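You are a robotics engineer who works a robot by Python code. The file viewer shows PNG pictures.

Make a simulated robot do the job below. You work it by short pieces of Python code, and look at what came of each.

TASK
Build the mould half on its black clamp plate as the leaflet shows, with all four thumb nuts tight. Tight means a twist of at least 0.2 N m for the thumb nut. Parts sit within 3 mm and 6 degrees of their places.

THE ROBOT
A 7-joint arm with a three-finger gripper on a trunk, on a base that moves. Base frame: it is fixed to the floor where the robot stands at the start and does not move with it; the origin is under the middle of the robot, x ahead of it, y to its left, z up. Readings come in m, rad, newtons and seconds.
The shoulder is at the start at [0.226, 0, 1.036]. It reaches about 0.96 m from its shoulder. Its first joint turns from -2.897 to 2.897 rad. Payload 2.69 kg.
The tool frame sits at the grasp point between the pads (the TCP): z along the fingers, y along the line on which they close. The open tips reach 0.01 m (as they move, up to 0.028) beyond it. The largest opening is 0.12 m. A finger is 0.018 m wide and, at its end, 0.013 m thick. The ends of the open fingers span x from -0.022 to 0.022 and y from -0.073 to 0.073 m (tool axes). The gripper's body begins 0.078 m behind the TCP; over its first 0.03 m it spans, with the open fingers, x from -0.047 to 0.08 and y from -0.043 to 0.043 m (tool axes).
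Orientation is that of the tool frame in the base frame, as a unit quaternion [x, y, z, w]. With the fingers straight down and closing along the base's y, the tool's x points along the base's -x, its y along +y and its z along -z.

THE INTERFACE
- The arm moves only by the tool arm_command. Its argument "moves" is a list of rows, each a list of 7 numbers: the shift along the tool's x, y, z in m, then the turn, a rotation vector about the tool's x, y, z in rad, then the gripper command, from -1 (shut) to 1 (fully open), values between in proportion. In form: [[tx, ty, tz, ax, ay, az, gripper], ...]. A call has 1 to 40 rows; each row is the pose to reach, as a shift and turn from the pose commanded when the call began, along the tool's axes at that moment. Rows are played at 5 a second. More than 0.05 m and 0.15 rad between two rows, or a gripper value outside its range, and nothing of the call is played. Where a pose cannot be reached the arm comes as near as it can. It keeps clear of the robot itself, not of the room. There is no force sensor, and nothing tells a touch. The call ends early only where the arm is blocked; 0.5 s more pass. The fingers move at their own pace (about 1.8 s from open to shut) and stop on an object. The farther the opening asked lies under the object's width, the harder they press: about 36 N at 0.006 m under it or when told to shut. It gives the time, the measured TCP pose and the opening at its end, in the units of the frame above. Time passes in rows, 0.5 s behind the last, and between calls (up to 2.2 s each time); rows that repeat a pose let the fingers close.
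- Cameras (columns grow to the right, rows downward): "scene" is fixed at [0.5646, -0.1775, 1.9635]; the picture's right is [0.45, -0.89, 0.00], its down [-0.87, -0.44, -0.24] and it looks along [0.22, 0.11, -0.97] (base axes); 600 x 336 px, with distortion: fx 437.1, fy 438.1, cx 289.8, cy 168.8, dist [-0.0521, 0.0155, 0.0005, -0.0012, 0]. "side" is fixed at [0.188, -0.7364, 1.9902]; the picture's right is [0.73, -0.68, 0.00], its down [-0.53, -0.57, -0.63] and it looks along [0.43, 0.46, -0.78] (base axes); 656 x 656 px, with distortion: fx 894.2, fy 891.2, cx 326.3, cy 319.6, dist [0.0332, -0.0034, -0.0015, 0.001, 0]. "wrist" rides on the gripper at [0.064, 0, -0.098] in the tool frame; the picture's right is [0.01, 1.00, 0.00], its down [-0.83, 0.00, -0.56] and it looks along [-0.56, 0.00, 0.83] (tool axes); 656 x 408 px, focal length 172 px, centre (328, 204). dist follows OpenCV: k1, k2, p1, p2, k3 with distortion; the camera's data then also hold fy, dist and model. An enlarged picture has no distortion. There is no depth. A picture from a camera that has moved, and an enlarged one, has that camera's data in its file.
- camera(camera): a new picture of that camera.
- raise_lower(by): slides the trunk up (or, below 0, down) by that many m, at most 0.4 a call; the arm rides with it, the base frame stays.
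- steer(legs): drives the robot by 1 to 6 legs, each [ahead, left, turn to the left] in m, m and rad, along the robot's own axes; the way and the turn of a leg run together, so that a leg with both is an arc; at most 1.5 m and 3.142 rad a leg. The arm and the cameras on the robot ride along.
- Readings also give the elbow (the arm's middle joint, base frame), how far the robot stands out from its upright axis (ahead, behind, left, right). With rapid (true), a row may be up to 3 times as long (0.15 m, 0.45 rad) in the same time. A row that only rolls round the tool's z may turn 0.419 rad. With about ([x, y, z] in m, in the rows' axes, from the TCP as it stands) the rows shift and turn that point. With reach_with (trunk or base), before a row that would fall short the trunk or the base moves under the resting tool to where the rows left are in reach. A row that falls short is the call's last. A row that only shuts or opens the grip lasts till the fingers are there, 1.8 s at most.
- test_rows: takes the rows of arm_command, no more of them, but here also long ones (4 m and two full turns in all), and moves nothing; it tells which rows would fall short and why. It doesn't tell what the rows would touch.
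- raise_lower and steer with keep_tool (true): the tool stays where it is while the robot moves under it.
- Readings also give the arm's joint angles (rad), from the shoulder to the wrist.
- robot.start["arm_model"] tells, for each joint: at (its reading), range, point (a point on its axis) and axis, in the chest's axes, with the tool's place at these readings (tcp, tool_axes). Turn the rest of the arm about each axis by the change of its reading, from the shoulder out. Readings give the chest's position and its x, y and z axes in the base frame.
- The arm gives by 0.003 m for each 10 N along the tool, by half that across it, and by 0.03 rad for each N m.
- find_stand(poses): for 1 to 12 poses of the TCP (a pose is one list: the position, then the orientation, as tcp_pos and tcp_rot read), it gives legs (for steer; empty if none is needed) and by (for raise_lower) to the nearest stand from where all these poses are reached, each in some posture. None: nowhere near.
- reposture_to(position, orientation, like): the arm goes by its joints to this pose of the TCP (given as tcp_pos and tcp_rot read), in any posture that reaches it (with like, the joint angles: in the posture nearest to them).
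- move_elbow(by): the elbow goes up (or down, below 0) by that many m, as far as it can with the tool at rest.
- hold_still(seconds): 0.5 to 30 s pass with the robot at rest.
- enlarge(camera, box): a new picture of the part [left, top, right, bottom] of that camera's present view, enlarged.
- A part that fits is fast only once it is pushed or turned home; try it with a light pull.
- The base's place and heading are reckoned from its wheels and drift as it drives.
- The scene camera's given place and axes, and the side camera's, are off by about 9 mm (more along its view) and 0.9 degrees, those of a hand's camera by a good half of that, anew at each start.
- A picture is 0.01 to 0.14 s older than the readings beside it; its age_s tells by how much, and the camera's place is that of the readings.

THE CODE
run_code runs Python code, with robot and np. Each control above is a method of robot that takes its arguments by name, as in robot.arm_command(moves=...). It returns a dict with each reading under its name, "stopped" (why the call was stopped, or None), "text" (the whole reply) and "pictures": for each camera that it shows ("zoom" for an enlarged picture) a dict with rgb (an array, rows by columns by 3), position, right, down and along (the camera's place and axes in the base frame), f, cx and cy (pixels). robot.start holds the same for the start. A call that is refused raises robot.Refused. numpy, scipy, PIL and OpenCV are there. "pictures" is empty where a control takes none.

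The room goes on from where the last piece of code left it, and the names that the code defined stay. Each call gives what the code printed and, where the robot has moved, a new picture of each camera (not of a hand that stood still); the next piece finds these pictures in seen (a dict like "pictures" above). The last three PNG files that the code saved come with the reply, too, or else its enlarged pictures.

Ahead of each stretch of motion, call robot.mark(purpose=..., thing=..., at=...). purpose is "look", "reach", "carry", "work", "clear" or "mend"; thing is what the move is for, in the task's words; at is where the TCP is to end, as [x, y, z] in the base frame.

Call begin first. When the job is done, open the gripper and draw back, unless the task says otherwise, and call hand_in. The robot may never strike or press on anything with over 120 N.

Request:
begin()

```text
The code runs in /workdir/runs/start0.
clock: 0.0
tcp_pos: [0.4336, -0.3767, 1.124]
tcp_rot: [0.0, 1.0, 0.0, -0.001]
width: 0.12
joint angles: [0.141, 1.967, 1.047, 1.658, -2.059, -2.011, -2.019]
elbow: [0.5437, -0.0757, 1.1911]
trunk travel left (down, up): [-0.613, 0.0]
robot x, y, heading: [0.0007, -0.0017, -0.003]
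stands out: [0.615, 0.306, 0.306, 0.459]
chest position: [0.1266, -0.0004, 1.0364]
chest axes: [[1.0, 0.0, 0.0], [0.0, 1.0, 0.0], [0.0, 0.0, 1.0]]
at 0 s; pictures: scene, wrist, side
```

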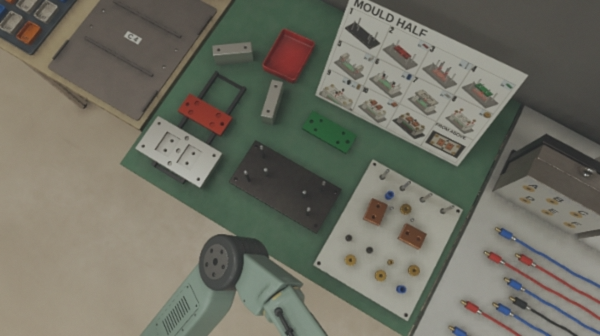

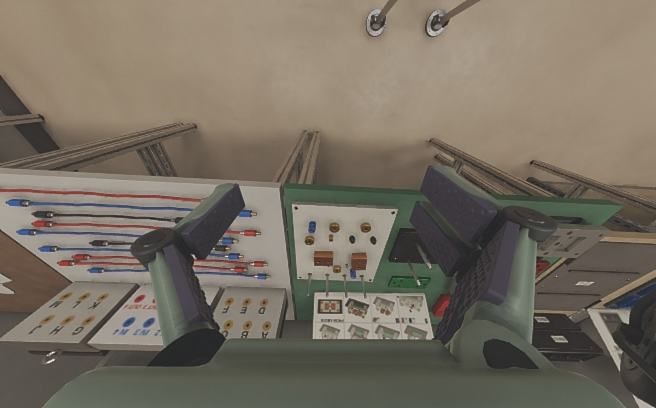

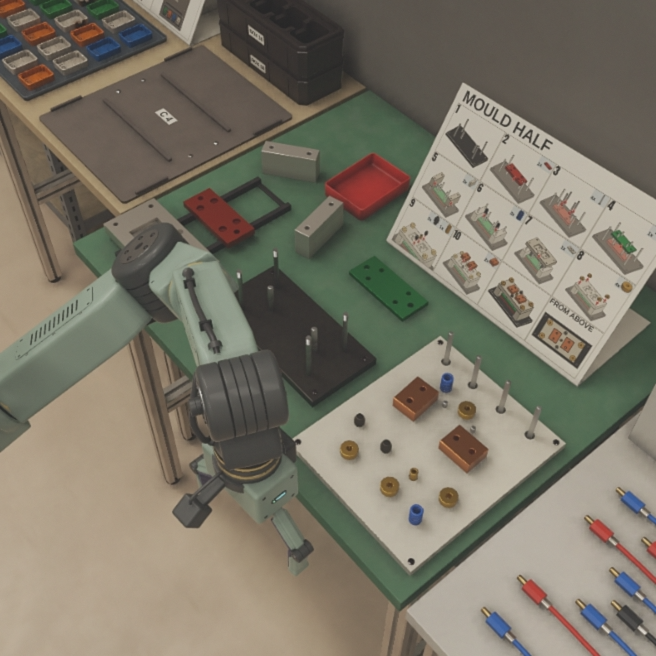

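```python
import numpy as np, cv2
from PIL import Image
print(robot.start.keys())
print(robot.start['arm_model'])
for k,v in robot.start['pictures'].items():
    print(k,{a:(b if a!='rgb' else b.shape) for a,b in v.items()})
def save(p,name):
    Image.fromarray(p['rgb'] if isinstance(p,dict) else p).save(name)
r=robot.enlarge(camera='side',box=[380,70,656,390])
print(r['text'])
z=r['pictures']['zoom']; print({a:(b if a!='rgb' else b.shape) for a,b in z.items()})
save(z,'leaf.png')
```

```text
dict_keys(['stopped', 'text', 'clock', 'tcp_pos', 'tcp_rot', 'width', 'joint angles', 'elbow', 'trunk travel left (down, up)', 'robot x, y, heading', 'stands out', 'chest position', 'chest axes', 'pictures', 'arm_model'])
{'at': [0.14207, 1.96768, 1.04737, 1.65876, -2.05949, -2.00992, -2.01987], 'range': [[-2.86234, 2.86234], [-1.15192, 2.16421], [-2.56563, 2.56563], [0.03491, 2.56563], [-2.86234, 2.86234], [-2.00713, 2.00713], [-3.00197, 3.00197]], 'point': [[0.1, 0.0, 0.1], [0.1, 0.0, 0.0], [0.1986, -0.0141, 0.0418], [0.4176, -0.0763, 0.1554], [0.4034, -0.1774, 0.2194], [0.3073, -0.377, 0.3235], [0.3073, -0.377, 0.2535]], 'axis': [[0.0, 0.0, -1.0], [-0.1416, -0.9899, 0.0], [0.913, -0.1306, 0.3866], [0.2606, -0.5423, -0.7988], [-0.3929, -0.8153, 0.4253], [-0.901, 0.4338, -0.0007], [0.0006, -0.0004, -1.0]], 'slides': [False, False, False, False, False, False, False], 'tcp': [0.3074, -0.3771, 0.0882], 'tool_axes': [[-1.0, -0.0004, -0.0006], [-0.0004, 1.0, -0.0004], [0.0006, -0.0004, -1.0]]}
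scene {'position': array([ 0.5646, -0.1775,  1.9635]), 'right': array([ 0.4519, -0.8921,  0.    ]), 'down': array([-0.8653, -0.4383, -0.243 ]), 'along': array([ 0.2168,  0.1098, -0.97  ]), 'f': 437.1, 'cx': 289.8, 'cy': 168.8, 'fy': 438.1, 'dist': array([-0.0521,  0.0155,  0.0005, -0.0012,  0.    ]), 'model': 'radial', 'age_s': 0.059, 'rgb': (336, 600, 3)}
wrist {'position': array([ 0.3687, -0.3773,  1.2215]), 'right': array([-0.0058,  1.    ,  0.0013]), 'down': array([0.8306, 0.0042, 0.5569]), 'along': array([ 0.5569,  0.0042, -0.8306]), 'f': 172.1, 'cx': 328.0, 'cy': 204.0, 'age_s': 0.033, 'rgb': (408, 656, 3)}
side {'position': array([ 0.188 , -0.7364,  1.9902]), 'right': array([ 0.7298, -0.6837,  0.    ]), 'down': array([-0.53  , -0.5657, -0.6317]), 'along': array([ 0.4319,  0.461 , -0.7752]), 'f': 894.2, 'cx': 326.3, 'cy': 319.6, 'fy': 891.2, 'dist': array([ 0.0332, -0.0034, -0.0015,  0.001 ,  0.    ]), 'model': 'radial', 'age_s': 0.095, 'rgb': (656, 656, 3)}
2.05 times; it has an f, cx and cy of its own
{'position': array([ 0.188 , -0.7364,  1.9902]), 'right': array([ 0.7298, -0.6837,  0.    ]), 'down': array([-0.53  , -0.5657, -0.6317]), 'along': array([ 0.4319,  0.461 , -0.7752]), 'f': 1832.8, 'cx': -37.9, 'cy': 511.2, 'age_s': 0.095, 'rgb': (656, 656, 3)}
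at 0 s; pictures: leaf.png
```

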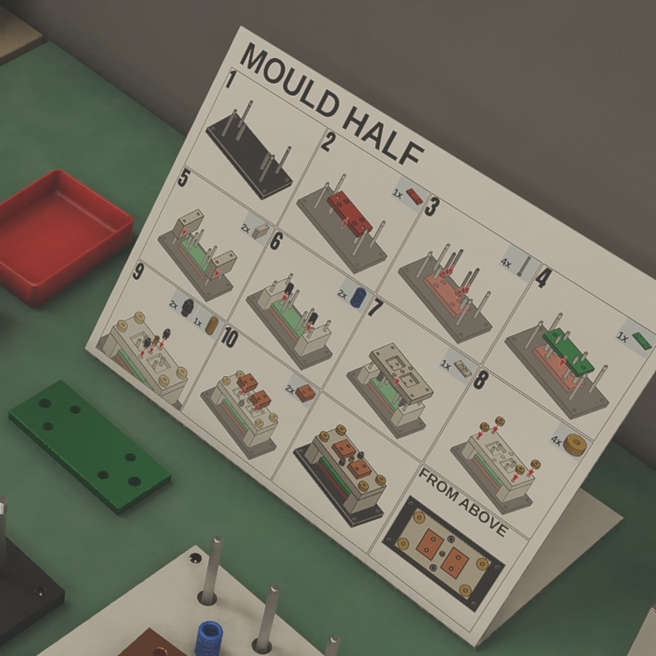

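```python
def zoom(cam,box,name=None):
    r=robot.enlarge(camera=cam,box=[float(b) for b in box])
    z=r['pictures']['zoom']
    if name: save(z,name)
    return z
z1=zoom('side',[440,95,550,205],'p12.png')
z2=zoom('side',[540,170,650,280],'p34.png')
z3=zoom('side',[415,150,525,260],'p56.png')
```

```text
at 0 s; pictures: p12.png, p34.png, p56.png
```

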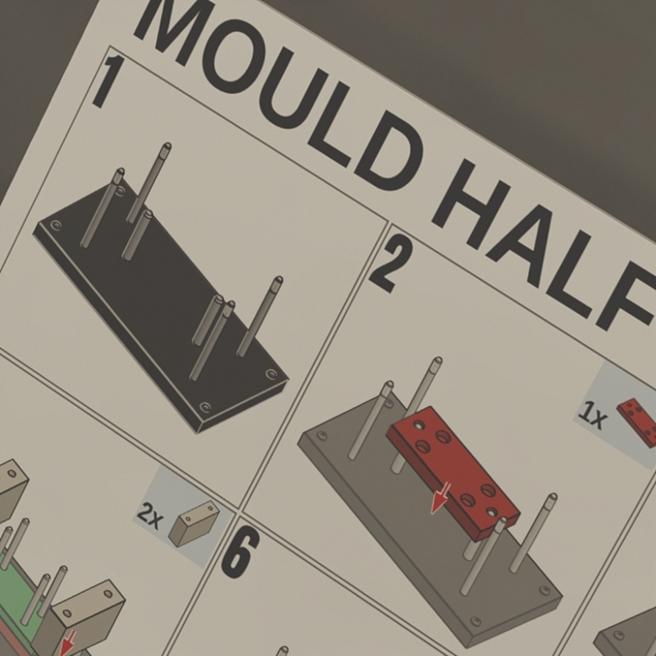

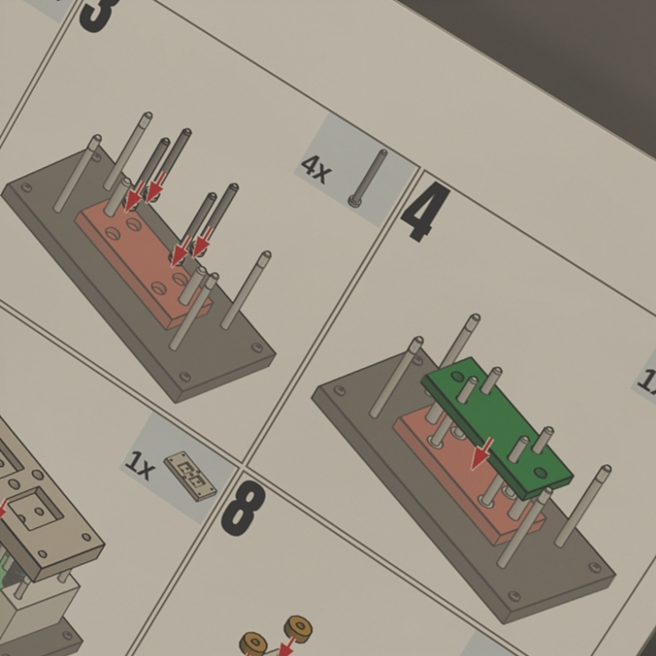

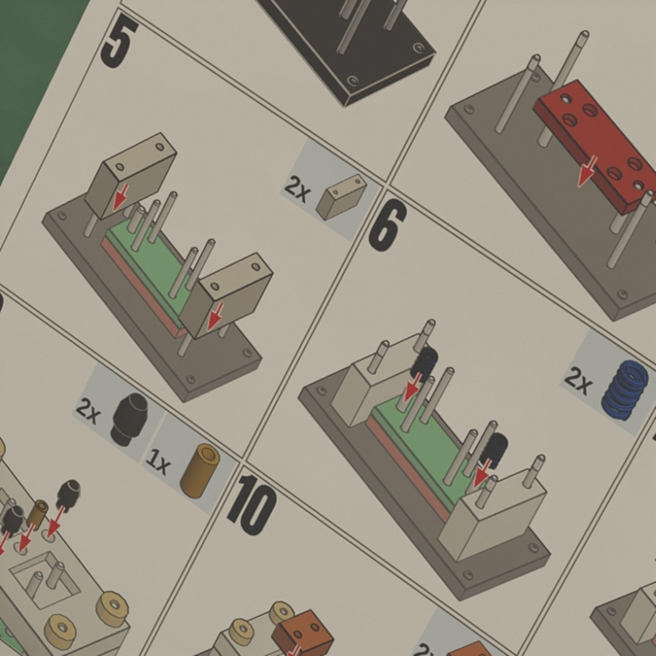

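```python
z1=zoom('side',[510,220,620,330],'p12.png')
z2=zoom('side',[390,195,500,305],'p34.png')
z3=zoom('side',[485,265,595,375],'p56.png')
```

```text
at 0 s; pictures: p12.png, p34.png, p56.png
```

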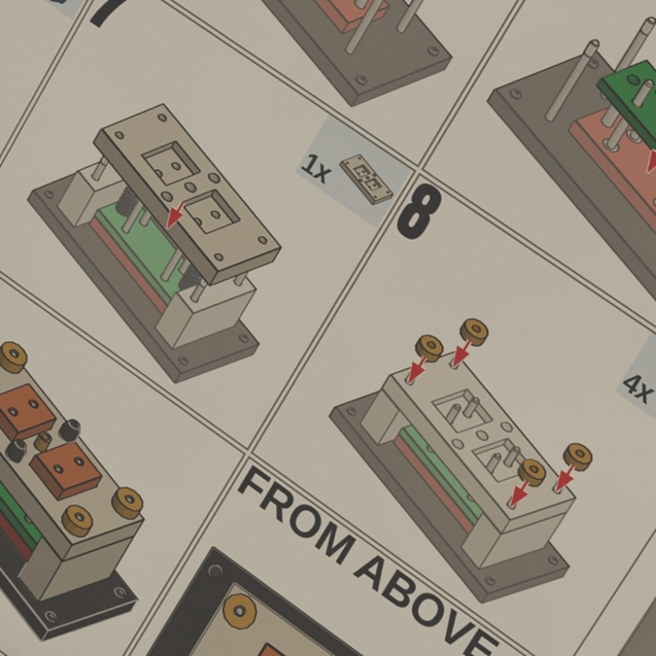

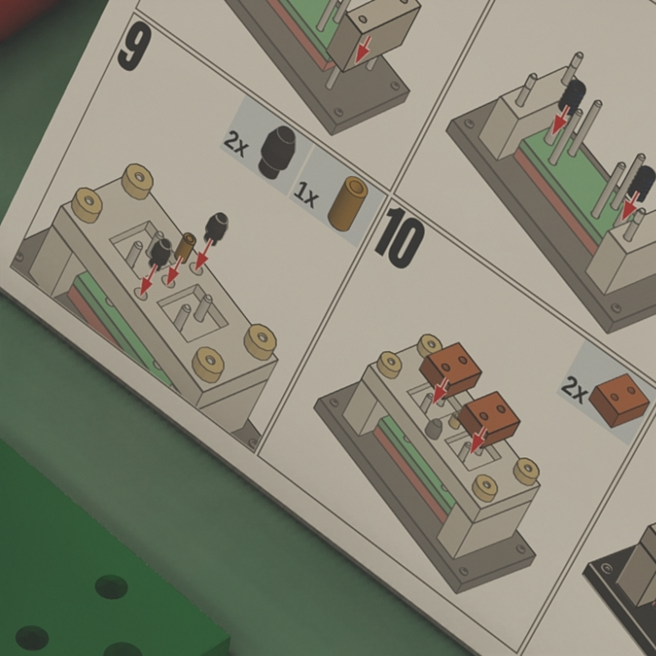

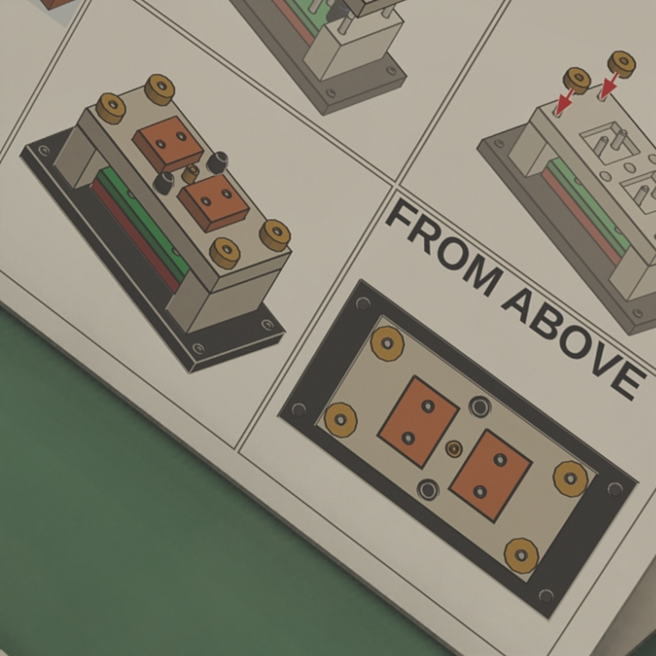

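```python
z1=zoom('side',[290,315,570,595],'a.png')
z2=zoom('side',[210,230,400,420],'b.png')
z3=zoom('side',[90,110,360,380],'c.png')
```

```text
at 0 s; pictures: a.png, b.png, c.png
```

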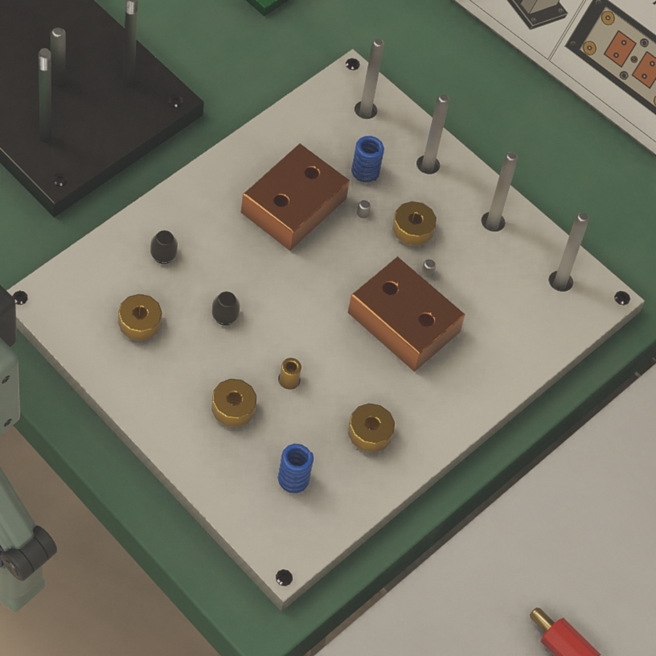

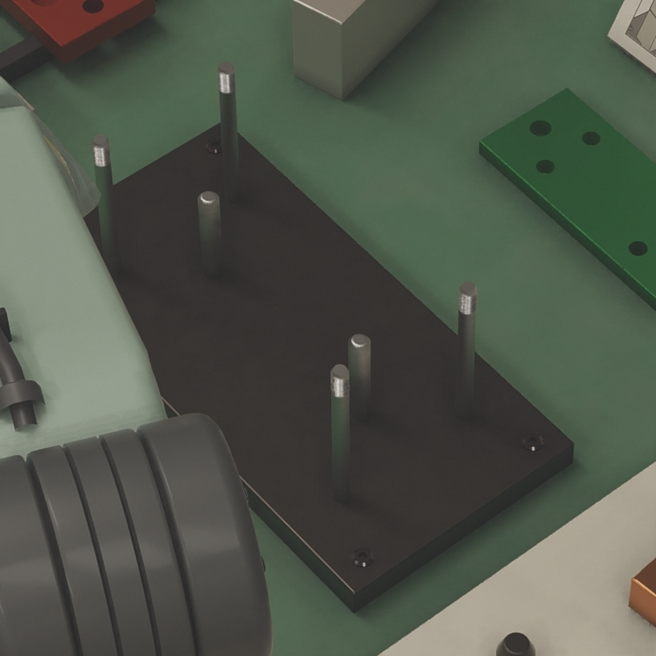

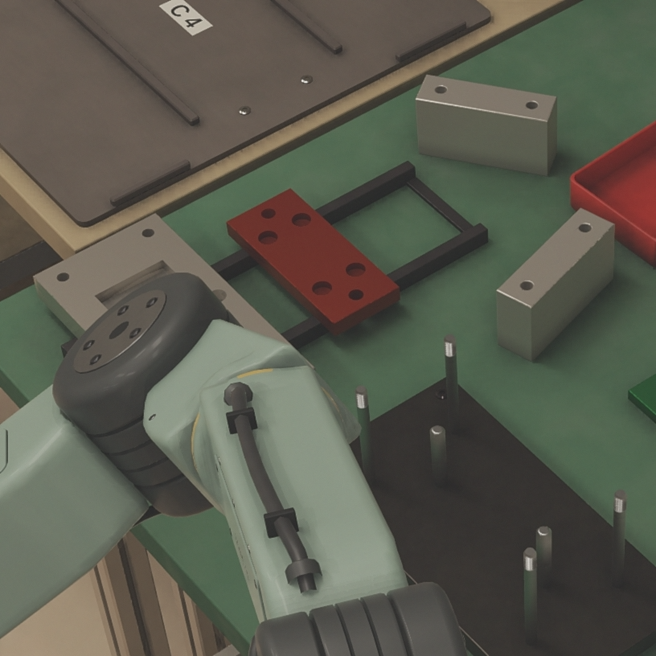

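```python
z1=zoom('scene',[305,150,475,330],'a.png')
z2=zoom('scene',[220,100,370,250],'b.png')
z3=zoom('scene',[120,30,300,200],'c.png')
```

```text
at 0 s; pictures: a.png, b.png, c.png
```

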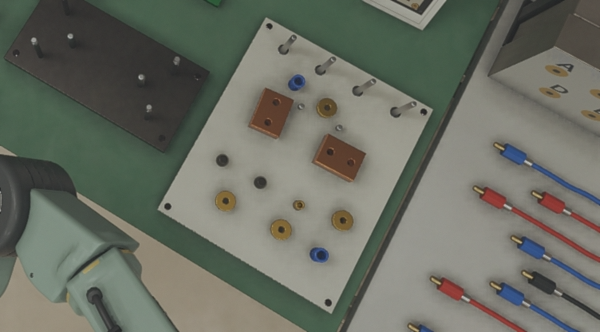

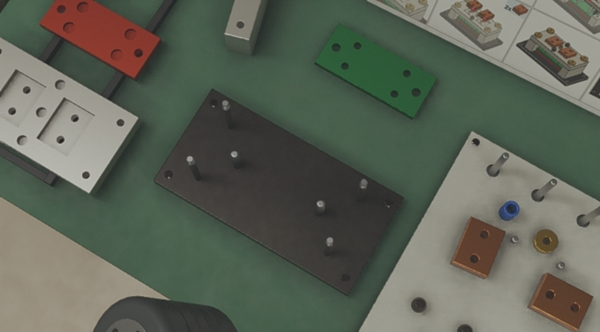

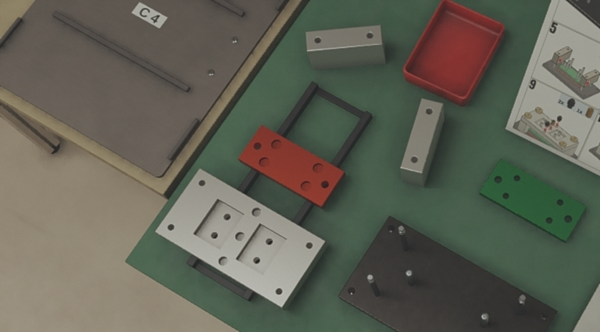

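```python
z1=zoom('side',[385,325,495,435],'a.png')
z2=zoom('side',[325,400,435,510],'b.png')
z3=zoom('side',[390,425,500,535],'c.png')
```

```text
at 0 s; pictures: a.png, b.png, c.png
```

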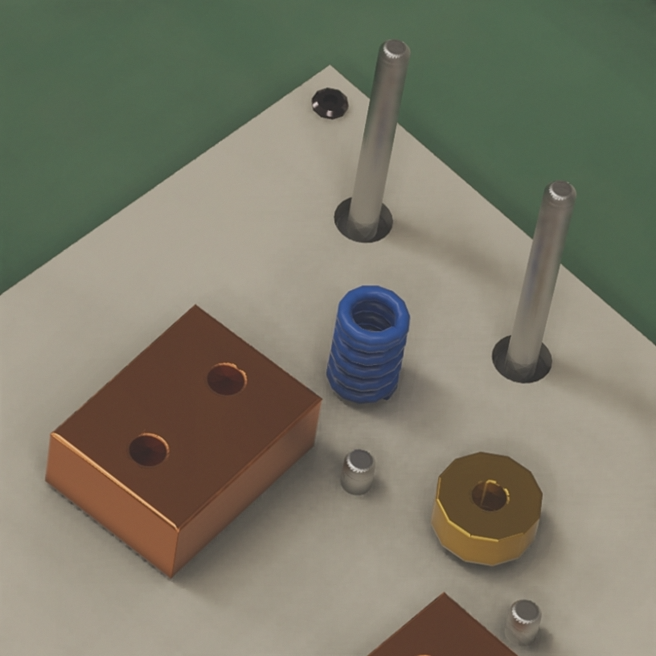

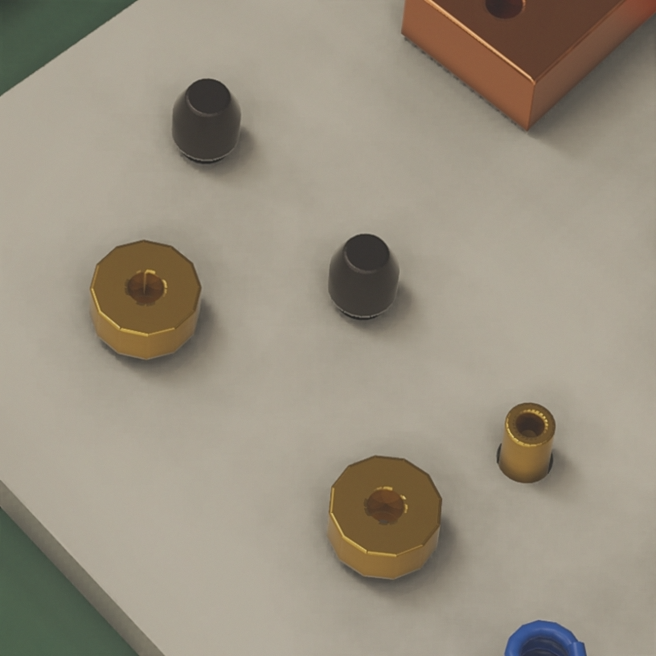

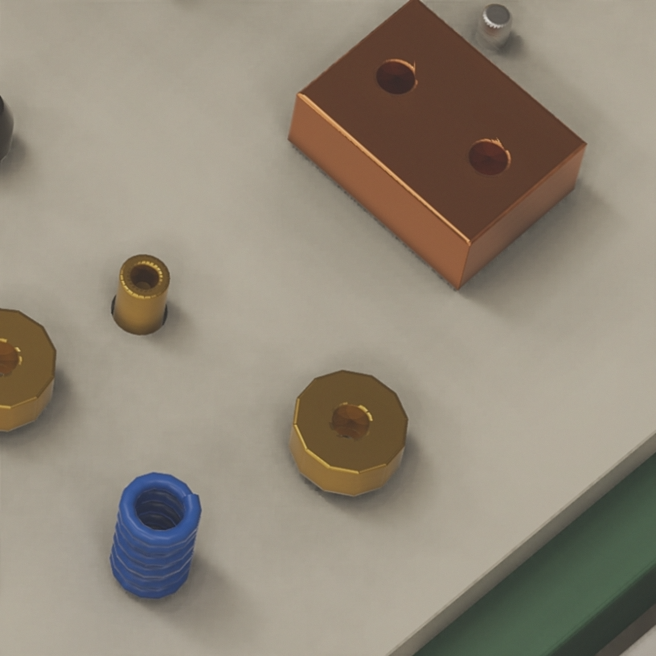

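```python
import time
CAM={k:robot.start['pictures'][k] for k in ('scene','side')}
def mosaic(cam,box,Z=6):
    c=CAM[cam]; H,W=c['rgb'].shape[:2]
    F=c['f']*Z
    x0=(box[0]-c['cx'])/c['f']; y0=(box[1]-c['cy'])/c['f']
    w=int((box[2]-box[0])*Z); h=int((box[3]-box[1])*Z)
    cx=-x0*F; cy=-y0*F
    acc=np.zeros((h,w,3),np.float32); wt=np.zeros((h,w),np.float32)
    tw,th=W/Z,H/Z
    nx=int(np.ceil((box[2]-box[0]-tw)/(tw*0.9)))+1; ny=int(np.ceil((box[3]-box[1]-th)/(th*0.9)))+1
    for l in np.linspace(box[0],max(box[0],box[2]-tw),max(nx,1)):
        for t in np.linspace(box[1],max(box[1],box[3]-th),max(ny,1)):
            z=zoom(cam,[l,t,l+tw,t+th])
            s=F/z['f']
            M=np.array([[s,0,cx-s*z['cx']],[0,s,cy-s*z['cy']]])
            im=cv2.warpAffine(z['rgb'].astype(np.float32),M,(w,h),flags=cv2.INTER_LINEAR)
            m=np.ones(z['rgb'].shape[:2],np.float32); m[:2]=0;m[-2:]=0;m[:,:2]=0;m[:,-2:]=0
            mm=cv2.warpAffine(m,M,(w,h),flags=cv2.INTER_LINEAR); mm=(mm>0.999).astype(np.float32)
            acc+=im*mm[...,None]; wt+=mm
    rgb=(acc/np.maximum(wt,1e-6)[...,None]).clip(0,255).astype(np.uint8)
    return dict(rgb=rgb,f=F,cx=cx,cy=cy,position=c['position'],right=c['right'],down=c['down'],along=c['along'],cam=cam)
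t=time.time()
MS=mosaic('scene',[115,20,480,330]); print(time.time()-t)
MD=mosaic('side',[90,120,580,590]); print(time.time()-t)
print(MS['rgb'].shape,MD['rgb'].shape)
save(MS,'ms.png'); save(MD,'md.png')
```

```text
22.79971718788147
65.8739926815033
(1860, 2190, 3) (2820, 2940, 3)
at 0 s; pictures: none, as the robot has not moved
```

View /workdir/runs/start0/ms.png

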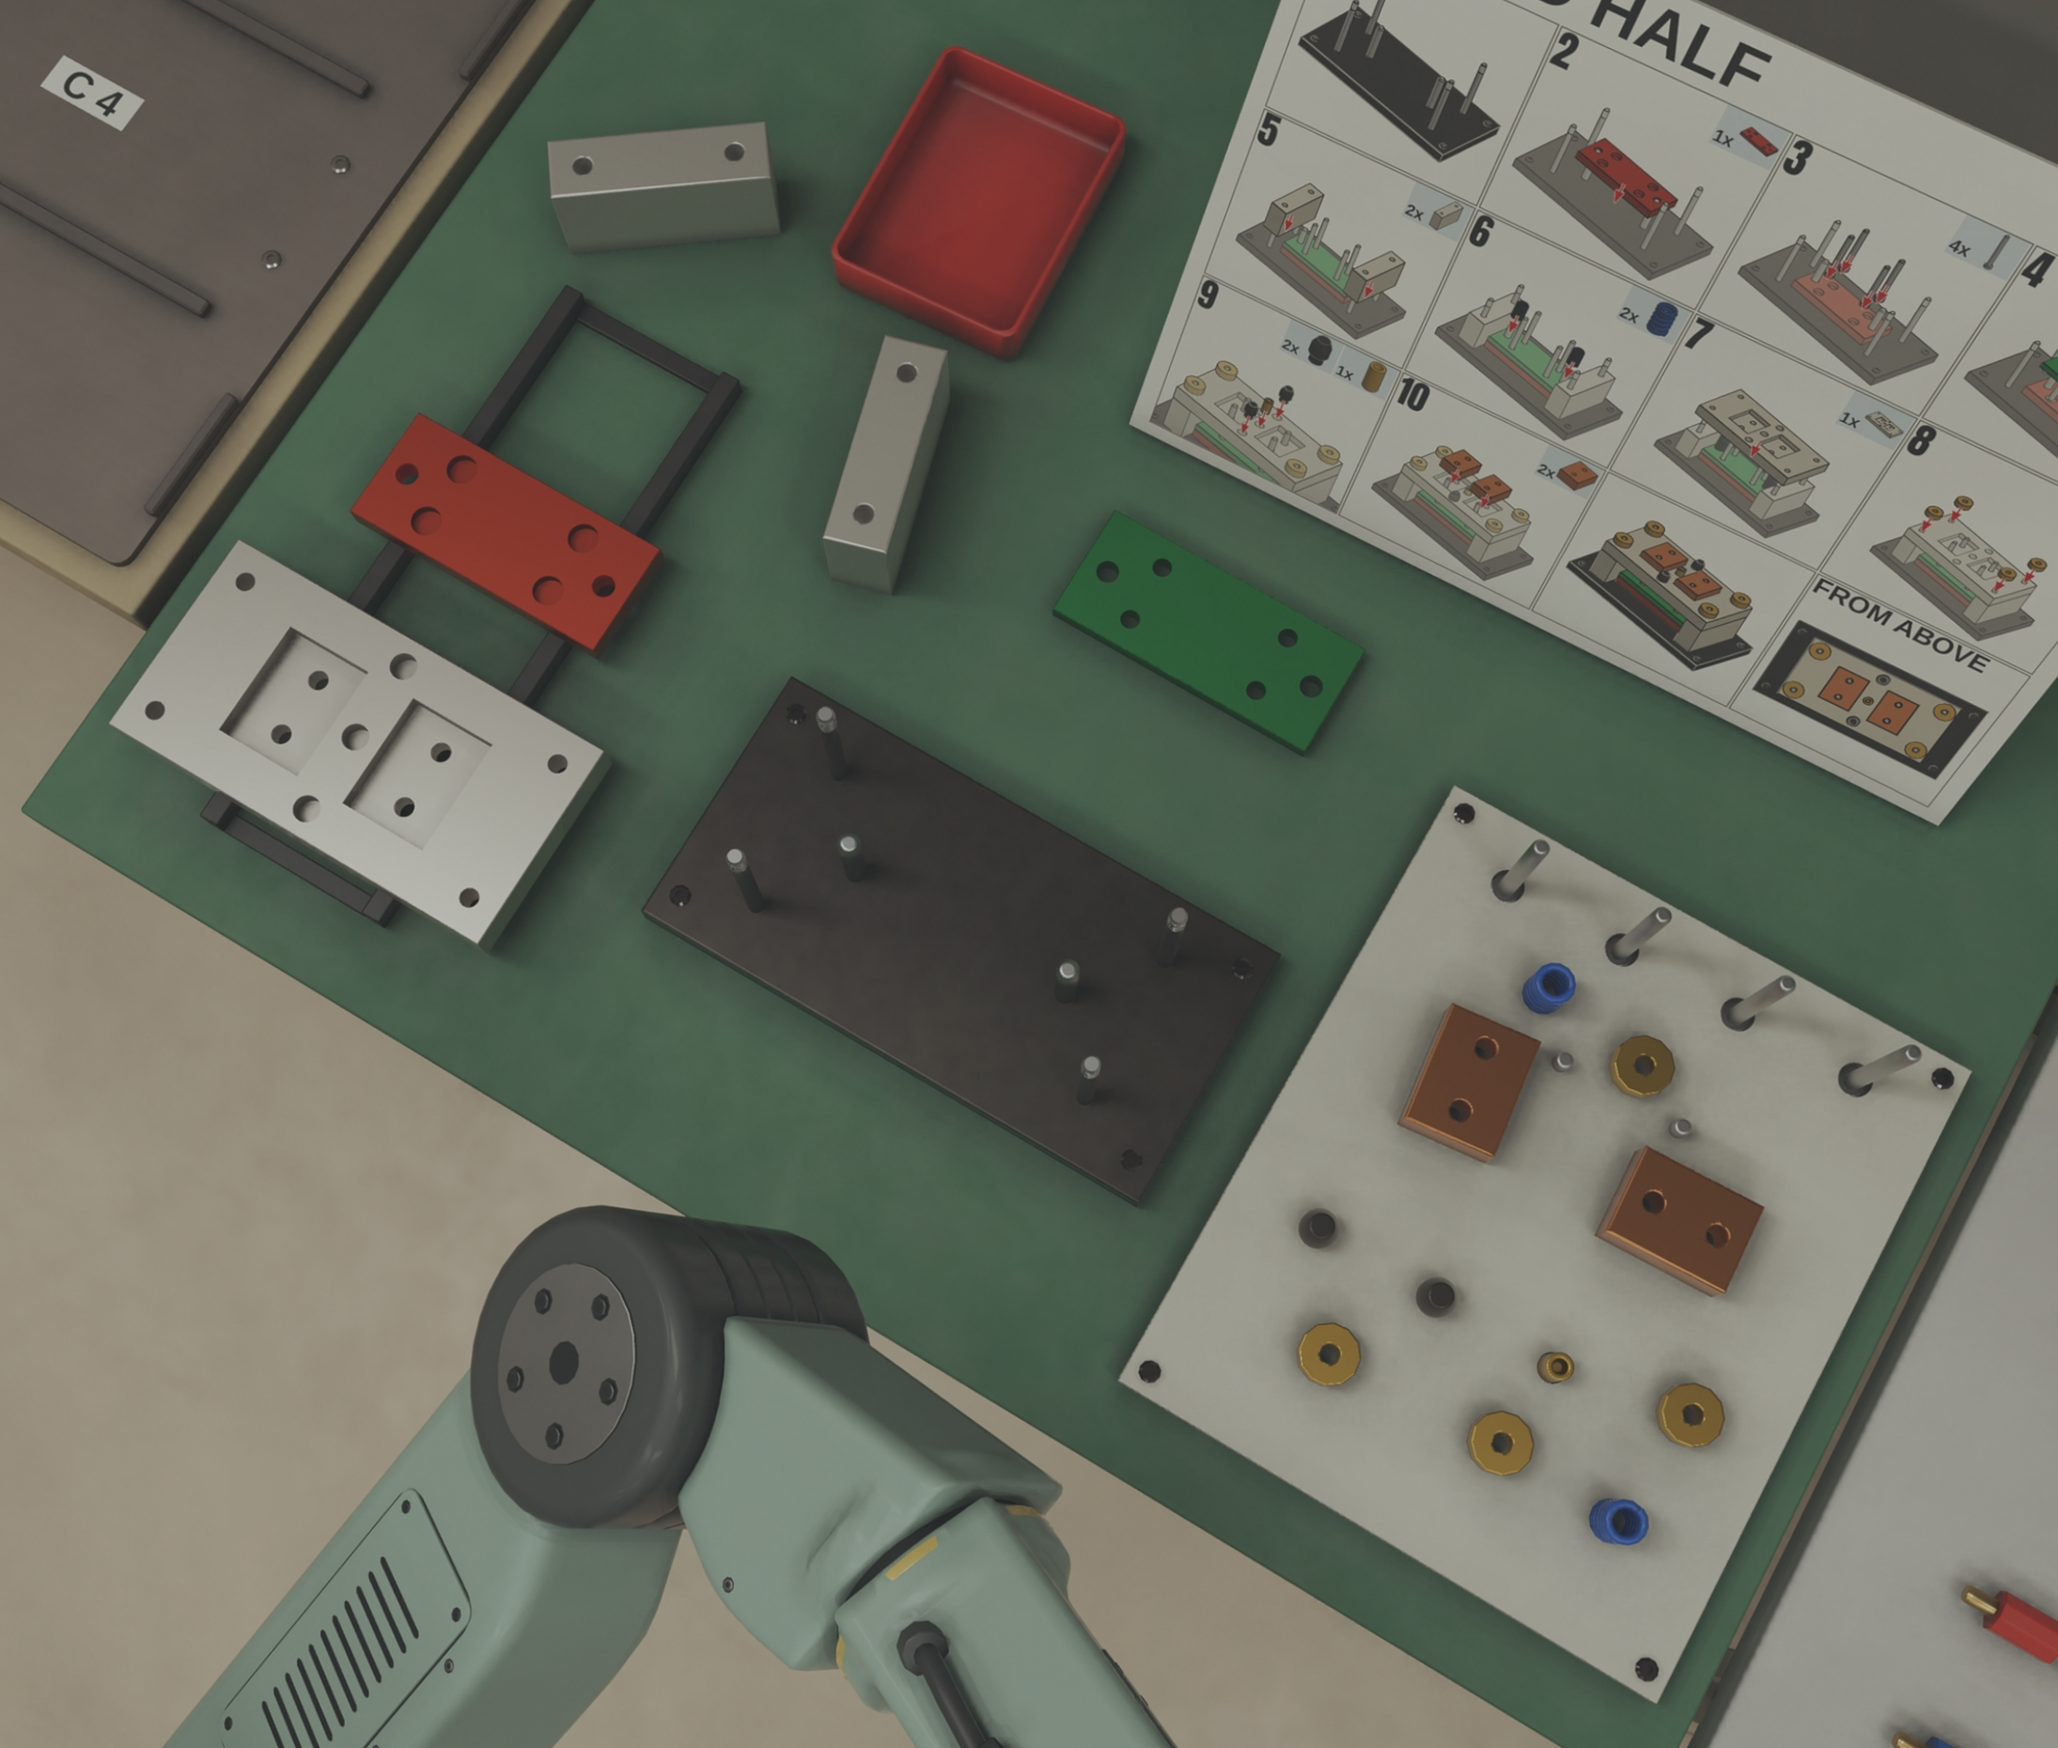

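View /workdir/runs/start0/md.png

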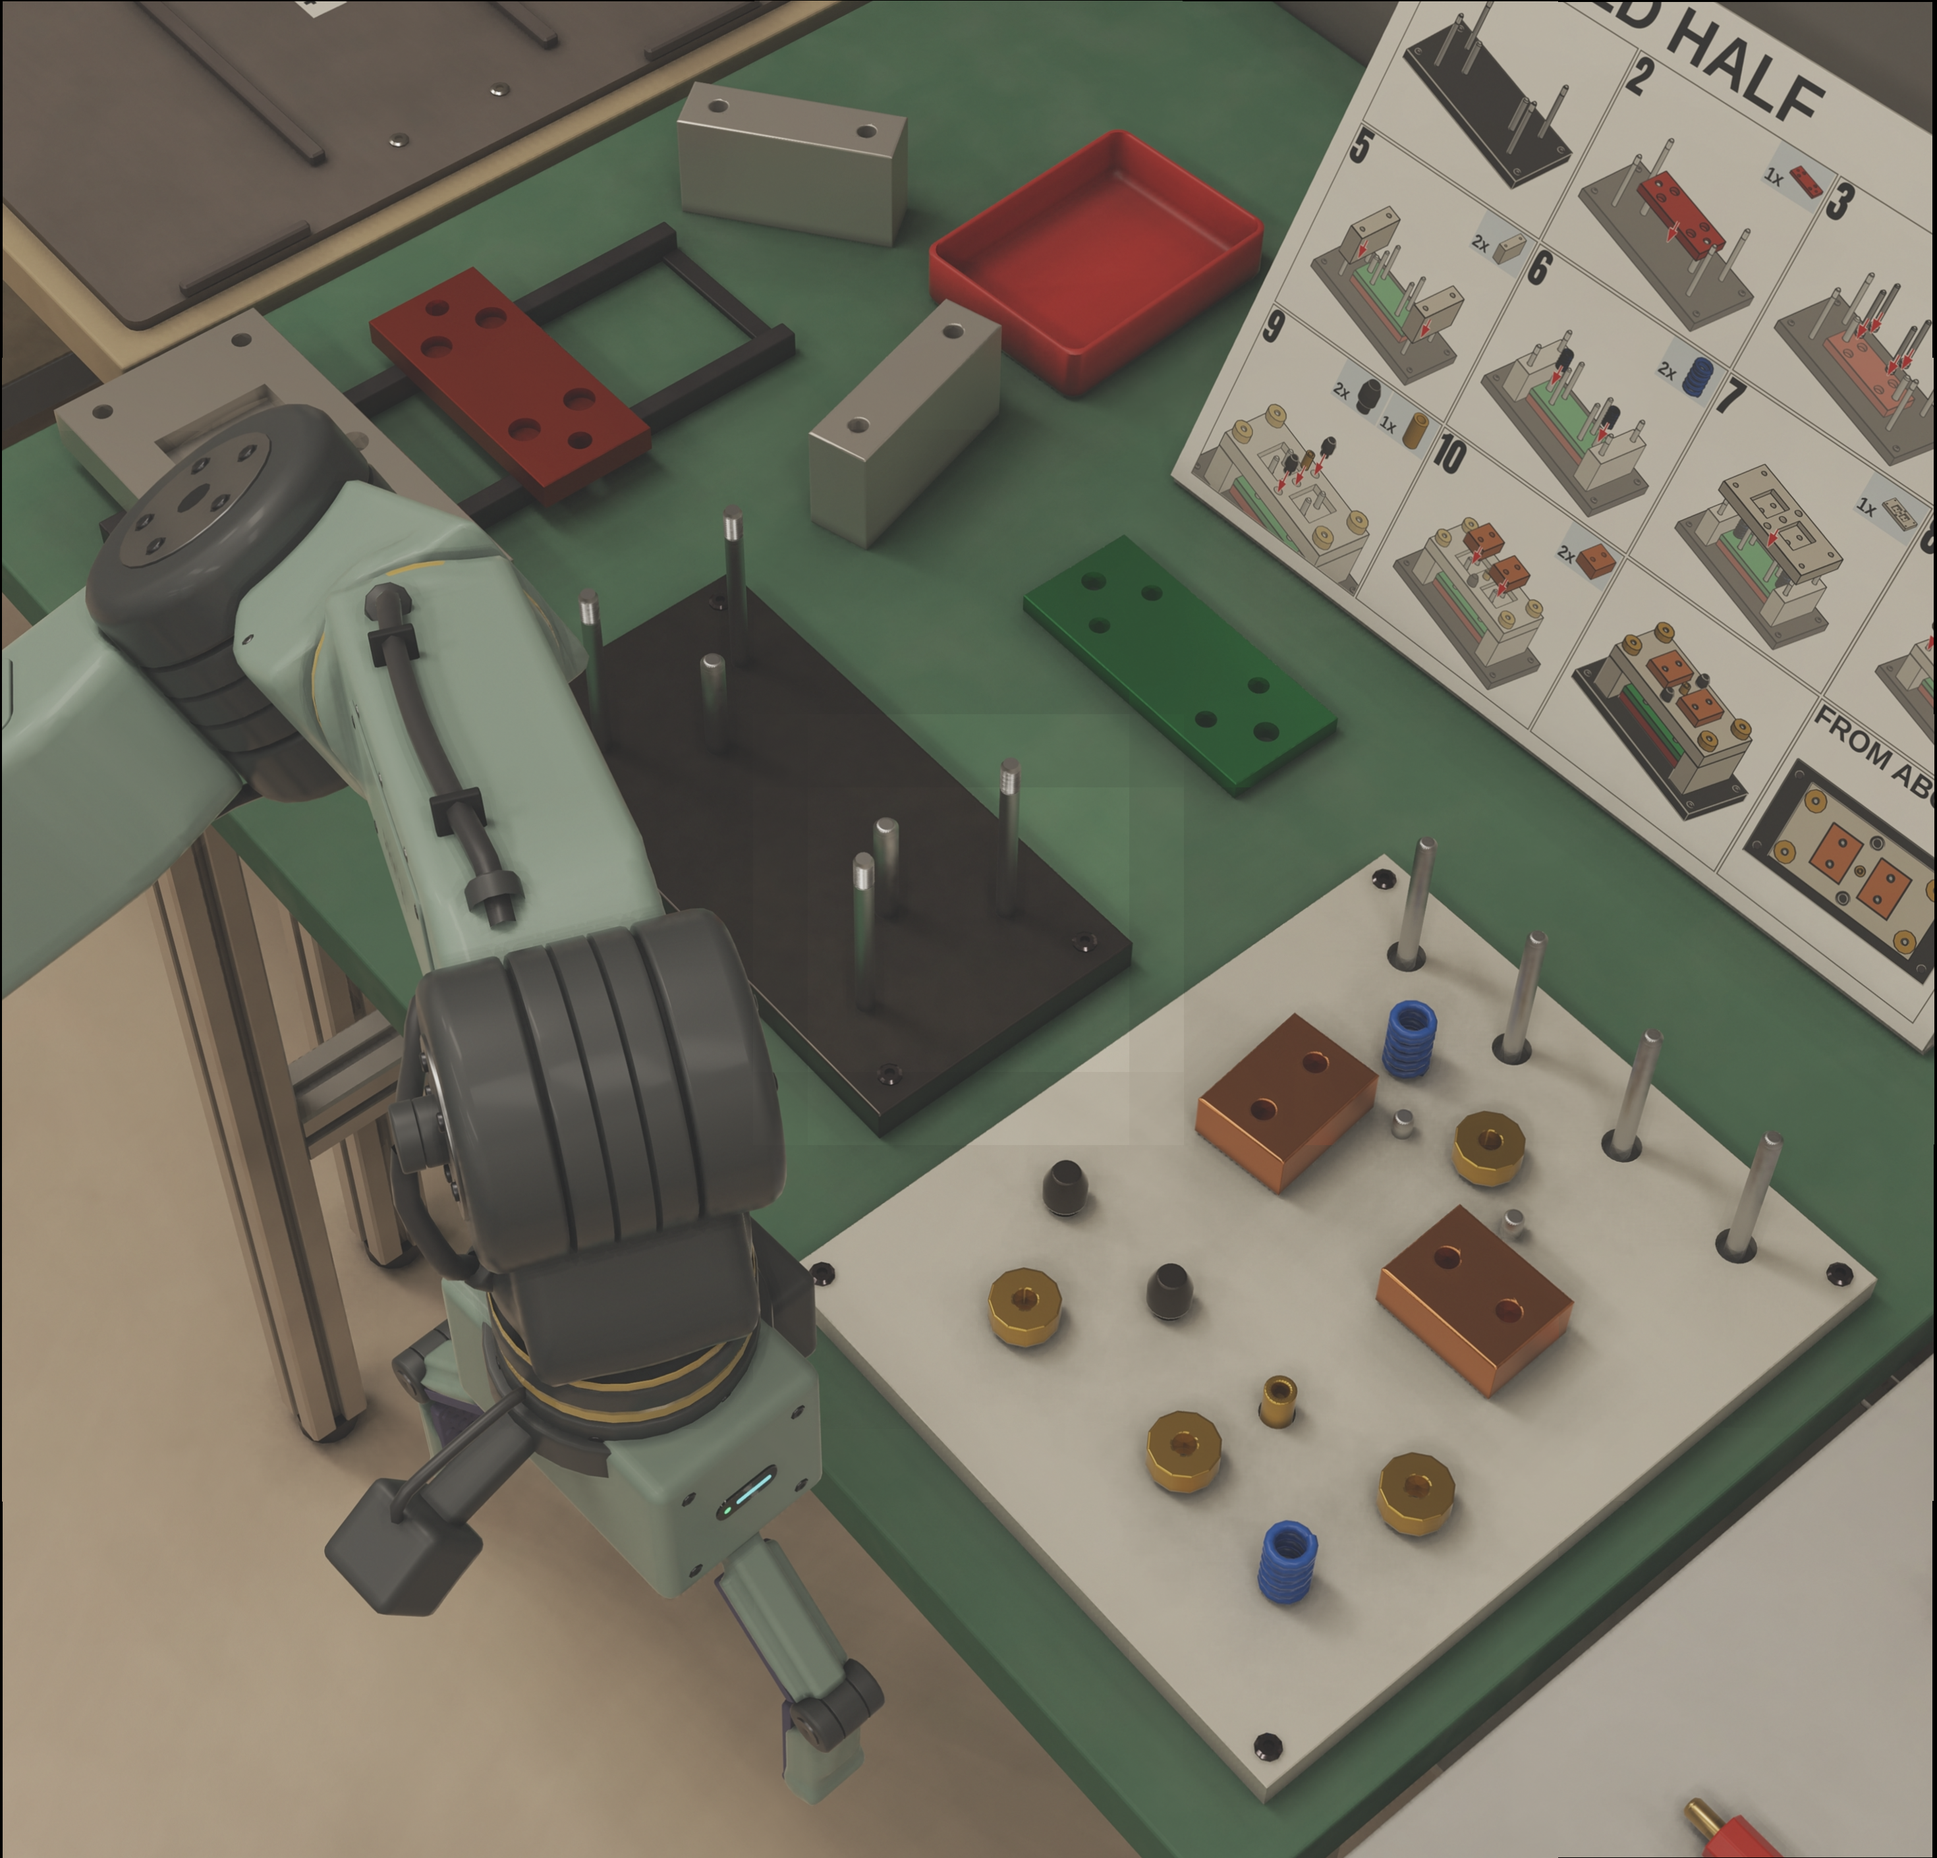

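```python
from scipy.spatial.transform import Rotation as Rot
from scipy.optimize import least_squares
np.set_printoptions(precision=4,suppress=True,linewidth=160)
FE={
'red_c1':((423,417),(479,270)),'red_c2':((668,555),(659,433)),'red_c3':((600,657),(551,492)),'red_c4':((354,515),(374,325)),
'red_gL':((410,478),(442,311)),'red_gR':((609,591),(587,445)),'red_LF':((466,473),(497,321)),'red_LN':((430,525),(442,351)),'red_RF':((588,543),(586,404)),'red_RN':((553,596),(530,434)),
'grn_gL':((1117,577),(1106,588)),'grn_LF':((1173,573),(1165,600)),'grn_LN':((1140,625),(1112,633)),'grn_RF':((1299,644),(1273,693)),'grn_RN':((1267,697),(1220,727)),'grn_gR':((1323,692),(1281,740)),
'grn_c1':((1126,515),(1138,541)),'grn_c2':((1378,656),(1354,729)),'grn_c3':((1316,758),(1251,795)),'grn_c4':((1062,616),(1035,604)),
'spA_h1':((587,167),(726,107)),'spA_h2':((741,153),(877,133)),'spA_c1':((553,143),(703,83)),'spA_c2':((772,123),(918,119)),'spA_c3':((777,179),(902,159)),'spA_c4':((556,199),(685,123)),'spA_b4':((576,256),(691,213)),'spA_b3':((788,235),(903,250)),
'spB_h1':((915,376),(964,335)),'spB_h2':((871,518),(868,430)),'spB_c1':((894,338),(958,303)),'spB_c2':((956,354),(1013,329)),'spB_c3':((894,557),(876,466)),'spB_c4':((831,542),(819,438)),'spB_b3':((902,600),(877,556)),'spB_b4':((838,585),(822,527)),
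'st_LF':((833,720),(741,517)),'st_LN':((741,863),(595,601)),'st_RF':((1189,924),(1022,773)),'st_RN':((1101,1074),(874,869)),'gp_L':((856,851),(721,667)),'gp_R':((1078,978),(897,833)),
'cl_RF':((1293,964),(1145,954)),'cl_RN':((1149,1212),(890,1130)),
'tr_LF':((1468,792),(1401,864)),'tr_RF':((1990,1081),(1899,1295)),'tr_RN':((1673,1718),(1281,1809)),
'ts_LF':((1477,820),(1400,888)),'ts_RF':((1960,1088),(1861,1289)),'ts_RN':((1661,1684),(1283,1767)),'ts_LN':((1160,1384),(832,1288)),
'pin1':((1556,855),(1444,852)),'pin2':((1679,923),(1556,947)),'pin3':((1804,992),(1674,1047)),'pin4':((1931,1062),(1795,1151)),
'ph1':((1521,894),(1423,967)),'ph2':((1636,958),(1529,1061)),'ph3':((1753,1023),(1640,1158)),'ph4':((1872,1089),(1756,1260)),
'nut1':((1659,1075),(1508,1153)),'nut2':((1341,1366),(1037,1313)),'nut3':((1515,1456),(1198,1461)),'nut4':((1708,1427),(1434,1503)),
'spr1':((1569,992),(1430,1031)),'spr2':((1640,1536),(1306,1560)),'ld1':((1334,1237),(1079,1186)),'ld2':((1455,1307),(1186,1290)),'bush':((1573,1379),(1295,1406)),
'inA_h1':((1499,1057),(1331,1075)),'inA_h2':((1473,1120),(1278,1122)),'inB_h1':((1668,1212),(1464,1272)),'inB_h2':((1732,1246),(1527,1326)),
'inA_c1':((1466,1012),(1310,1025)),'inA_c2':((1555,1051),(1395,1088)),'inA_c3':((1508,1167),(1299,1176)),'inA_c4':((1417,1128),(1213,1112)),
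'inB_c1':((1662,1156),(1477,1219)),'inB_c2':((1781,1218),(1593,1318)),'inB_c3':((1742,1303),(1513,1383)),'inB_c4':((1620,1241),(1399,1284)),
'cav_LF':((247,587),(244,344)),'cav_LN':((156,717),(103,416)),'cav_c1':((241,545),(258,311)),'cav_c4':((110,729),(55,414)),
'peg1':((1578,1070),(1421,1131)),'peg2':((1698,1136),(1533,1232)),'c4a':((343,165),(506,90)),'c4b':((274,262),(403,141)),
}
sS=2190/2077; sD=1.5
def nrm(P,uv): return np.array([(uv[0]-P['cx'])/P['f'],(uv[1]-P['cy'])/P['f']])
def Rc(P): return np.array([P['right'],P['down'],P['along']]).T
def orth(M):
    u,_,vt=np.linalg.svd(M); return u@vt
def tri(rays):
    A=np.zeros((3,3));b=np.zeros(3)
    for o,d in rays:
        d=d/np.linalg.norm(d); M=np.eye(3)-np.outer(d,d); A+=M;b+=M@o
    X=np.linalg.solve(A,b)
    return X,[np.linalg.norm(np.cross(X-o,d/np.linalg.norm(d))) for o,d in rays]
N0={k:(nrm(MS,(np.array(a)+.5)*sS-.5),nrm(MD,(np.array(b)+.5)*sD-.5)) for k,(a,b) in FE.items()}
X0={}
for k,(a,b) in N0.items():
    X,e=tri([(MS['position'],Rc(MS)@[*a,1]),(MD['position'],Rc(MD)@[*b,1])]); X0[k]=X
    print(k,X,round(e[0]*2000,1))
```

```text
red_c1 [0.8598 0.2753 0.8971] 15.1
red_c2 [0.8514 0.1411 0.8984] 14.4
red_c3 [0.7948 0.145  0.8987] 14.2
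red_c4 [0.8041 0.2799 0.8958] 14.9
red_gL [0.8311 0.2656 0.897 ] 14.9
red_gR [0.8242 0.1568 0.898 ] 14.3
red_LF [0.8447 0.2436 0.8975] 14.9
red_LN [0.8156 0.2461 0.8964] 14.7
red_RF [0.8402 0.1768 0.8974] 14.5
red_RN [0.8106 0.1784 0.8981] 14.6
grn_gL [ 0.939  -0.044   0.8832] 14.8
grn_LF [ 0.9519 -0.0662  0.884 ] 15.1
grn_LN [ 0.9229 -0.0637  0.8831] 14.6
grn_RF [ 0.947  -0.1326  0.8845] 14.5
grn_RN [ 0.9178 -0.1305  0.8844] 14.1
grn_gR [ 0.9313 -0.152   0.8842] 14.5
grn_c1 [ 0.9678 -0.0344  0.8837] 15.0
grn_c2 [ 0.9589 -0.1671  0.8821] 14.7
grn_c3 [ 0.9026 -0.1625  0.8821] 13.9
grn_c4 [ 0.911  -0.0298  0.8826] 14.4
spA_h1 [0.9928 0.2575 0.9264] 15.7
spA_h2 [1.0308 0.1972 0.927 ] 15.7
spA_c1 [0.9966 0.2778 0.926 ] 15.9
spA_c2 [1.0507 0.1914 0.9273] 15.6
spA_c3 [1.0263 0.1758 0.9278] 15.5
spA_c4 [0.9728 0.2629 0.9251] 15.6
spA_b4 [0.9716 0.2616 0.8727] 15.8
spA_b3 [1.0268 0.1757 0.8732] 16.3
spB_h1 [0.9683 0.0741 0.9275] 14.8
spB_h2 [0.8997 0.0605 0.9265] 14.1
spB_c1 [0.9811 0.0915 0.9262] 14.8
spB_c2 [0.9861 0.0625 0.9277] 14.8
spB_c3 [0.8881 0.0429 0.9261] 14.0
spB_c4 [0.8818 0.0712 0.9261] 14.1
spB_b3 [0.887  0.0412 0.8738] 15.4
spB_b4 [0.8812 0.071  0.8726] 13.9
st_LF [0.7978 0.022  0.9756] 13.0
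st_LN [0.7274 0.027  0.9751] 12.0
st_RF [ 0.7864 -0.1476  0.978 ] 12.1
st_RN [ 0.716  -0.1432  0.9775] 10.9
gp_L [ 0.7599 -0.0068  0.94  ] 12.3
gp_R [ 0.7532 -0.1153  0.9412] 12.0
cl_RF [ 0.8105 -0.1935  0.89  ] 13.4
cl_RN [ 0.6854 -0.1847  0.8865] 12.6
tr_LF [ 0.9169 -0.2299  0.8879] 14.3
tr_RF [ 0.8993 -0.4846  0.8918] 14.4
tr_RN [ 0.5974 -0.466   0.8907] 11.4
ts_LF [ 0.9062 -0.2387  0.8902] 14.2
ts_RF [ 0.8904 -0.474   0.8928] 14.0
ts_RN [ 0.6077 -0.4566  0.8913] 10.6
ts_LN [ 0.623  -0.221   0.8879] 11.1
pin1 [ 0.885  -0.27    0.9601] 13.5
pin2 [ 0.8814 -0.3268  0.9606] 13.2
pin3 [ 0.8781 -0.3839  0.9605] 12.7
pin4 [ 0.8743 -0.4406  0.9612] 13.0
ph1 [ 0.8846 -0.2701  0.8894] 13.8
ph2 [ 0.8809 -0.3268  0.8897] 13.9
ph3 [ 0.877  -0.3836  0.8909] 13.8
ph4 [ 0.8732 -0.4405  0.8917] 13.9
nut1 [ 0.8343 -0.3539  0.905 ] 12.6
nut2 [ 0.6629 -0.2846  0.9029] 11.0
nut3 [ 0.6623 -0.3641  0.9035] 11.0
nut4 [ 0.7087 -0.4301  0.9051] 11.5
spr1 [ 0.8464 -0.3034  0.9177] 12.8
spr2 [ 0.655  -0.4192  0.9193] 10.5
ld1 [ 0.7091 -0.2589  0.9071] 11.7
ld2 [ 0.7054 -0.3161  0.9087] 11.6
bush [ 0.7014 -0.3726  0.905 ] 11.3
inA_h1 [ 0.8092 -0.2891  0.9107] 12.4
inA_h2 [ 0.7796 -0.2902  0.9111] 12.2
inB_h1 [ 0.7809 -0.379   0.9122] 12.4
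inB_h2 [ 0.7801 -0.4085  0.9125] 11.9
inA_c1 [ 0.8204 -0.2684  0.9104] 13.0
inA_c2 [ 0.8221 -0.3092  0.9111] 12.9
inA_c3 [ 0.768  -0.3115  0.9113] 12.2
inA_c4 [ 0.766  -0.2706  0.9099] 12.1
inB_c1 [ 0.8012 -0.3674  0.9117] 13.0
inB_c2 [ 0.7998 -0.4221  0.9123] 12.7
inB_c3 [ 0.7595 -0.4207  0.9136] 13.2
inB_c4 [ 0.7611 -0.3661  0.9107] 12.1
cav_LF [0.7511 0.3026 0.9027] 14.5
cav_LN [0.6801 0.3071 0.9029] 14.4
cav_c1 [0.7673 0.3148 0.9035] 13.8
cav_c4 [0.6662 0.323  0.902 ] 14.6
peg1 [ 0.8225 -0.3232  0.8977] 12.5
peg2 [ 0.8192 -0.3802  0.8986] 12.9
c4a [0.9611 0.3845 0.8769] 16.5
c4b [0.9018 0.3878 0.8774] 16.6
at 0 s; pictures: none, as the robot has not moved
```

```python
W0=zoom('wrist',[285,195,455,300],'a.png')
print({a:(b if a!='rgb' else b.shape) for a,b in W0.items()})
z=zoom('wrist',[380,150,600,370],'b.png')
z=zoom('wrist',[100,150,320,370],'c.png')
```

```text
{'position': array([ 0.3687, -0.3773,  1.2215]), 'right': array([-0.0058,  1.    ,  0.0013]), 'down': array([0.8306, 0.0042, 0.5569]), 'along': array([ 0.5569,  0.0042, -0.8306]), 'f': 663.9, 'cx': 165.9, 'cy': 36.1, 'age_s': 0.033, 'rgb': (408, 656, 3)}
at 0 s; pictures: a.png, b.png, c.png
```

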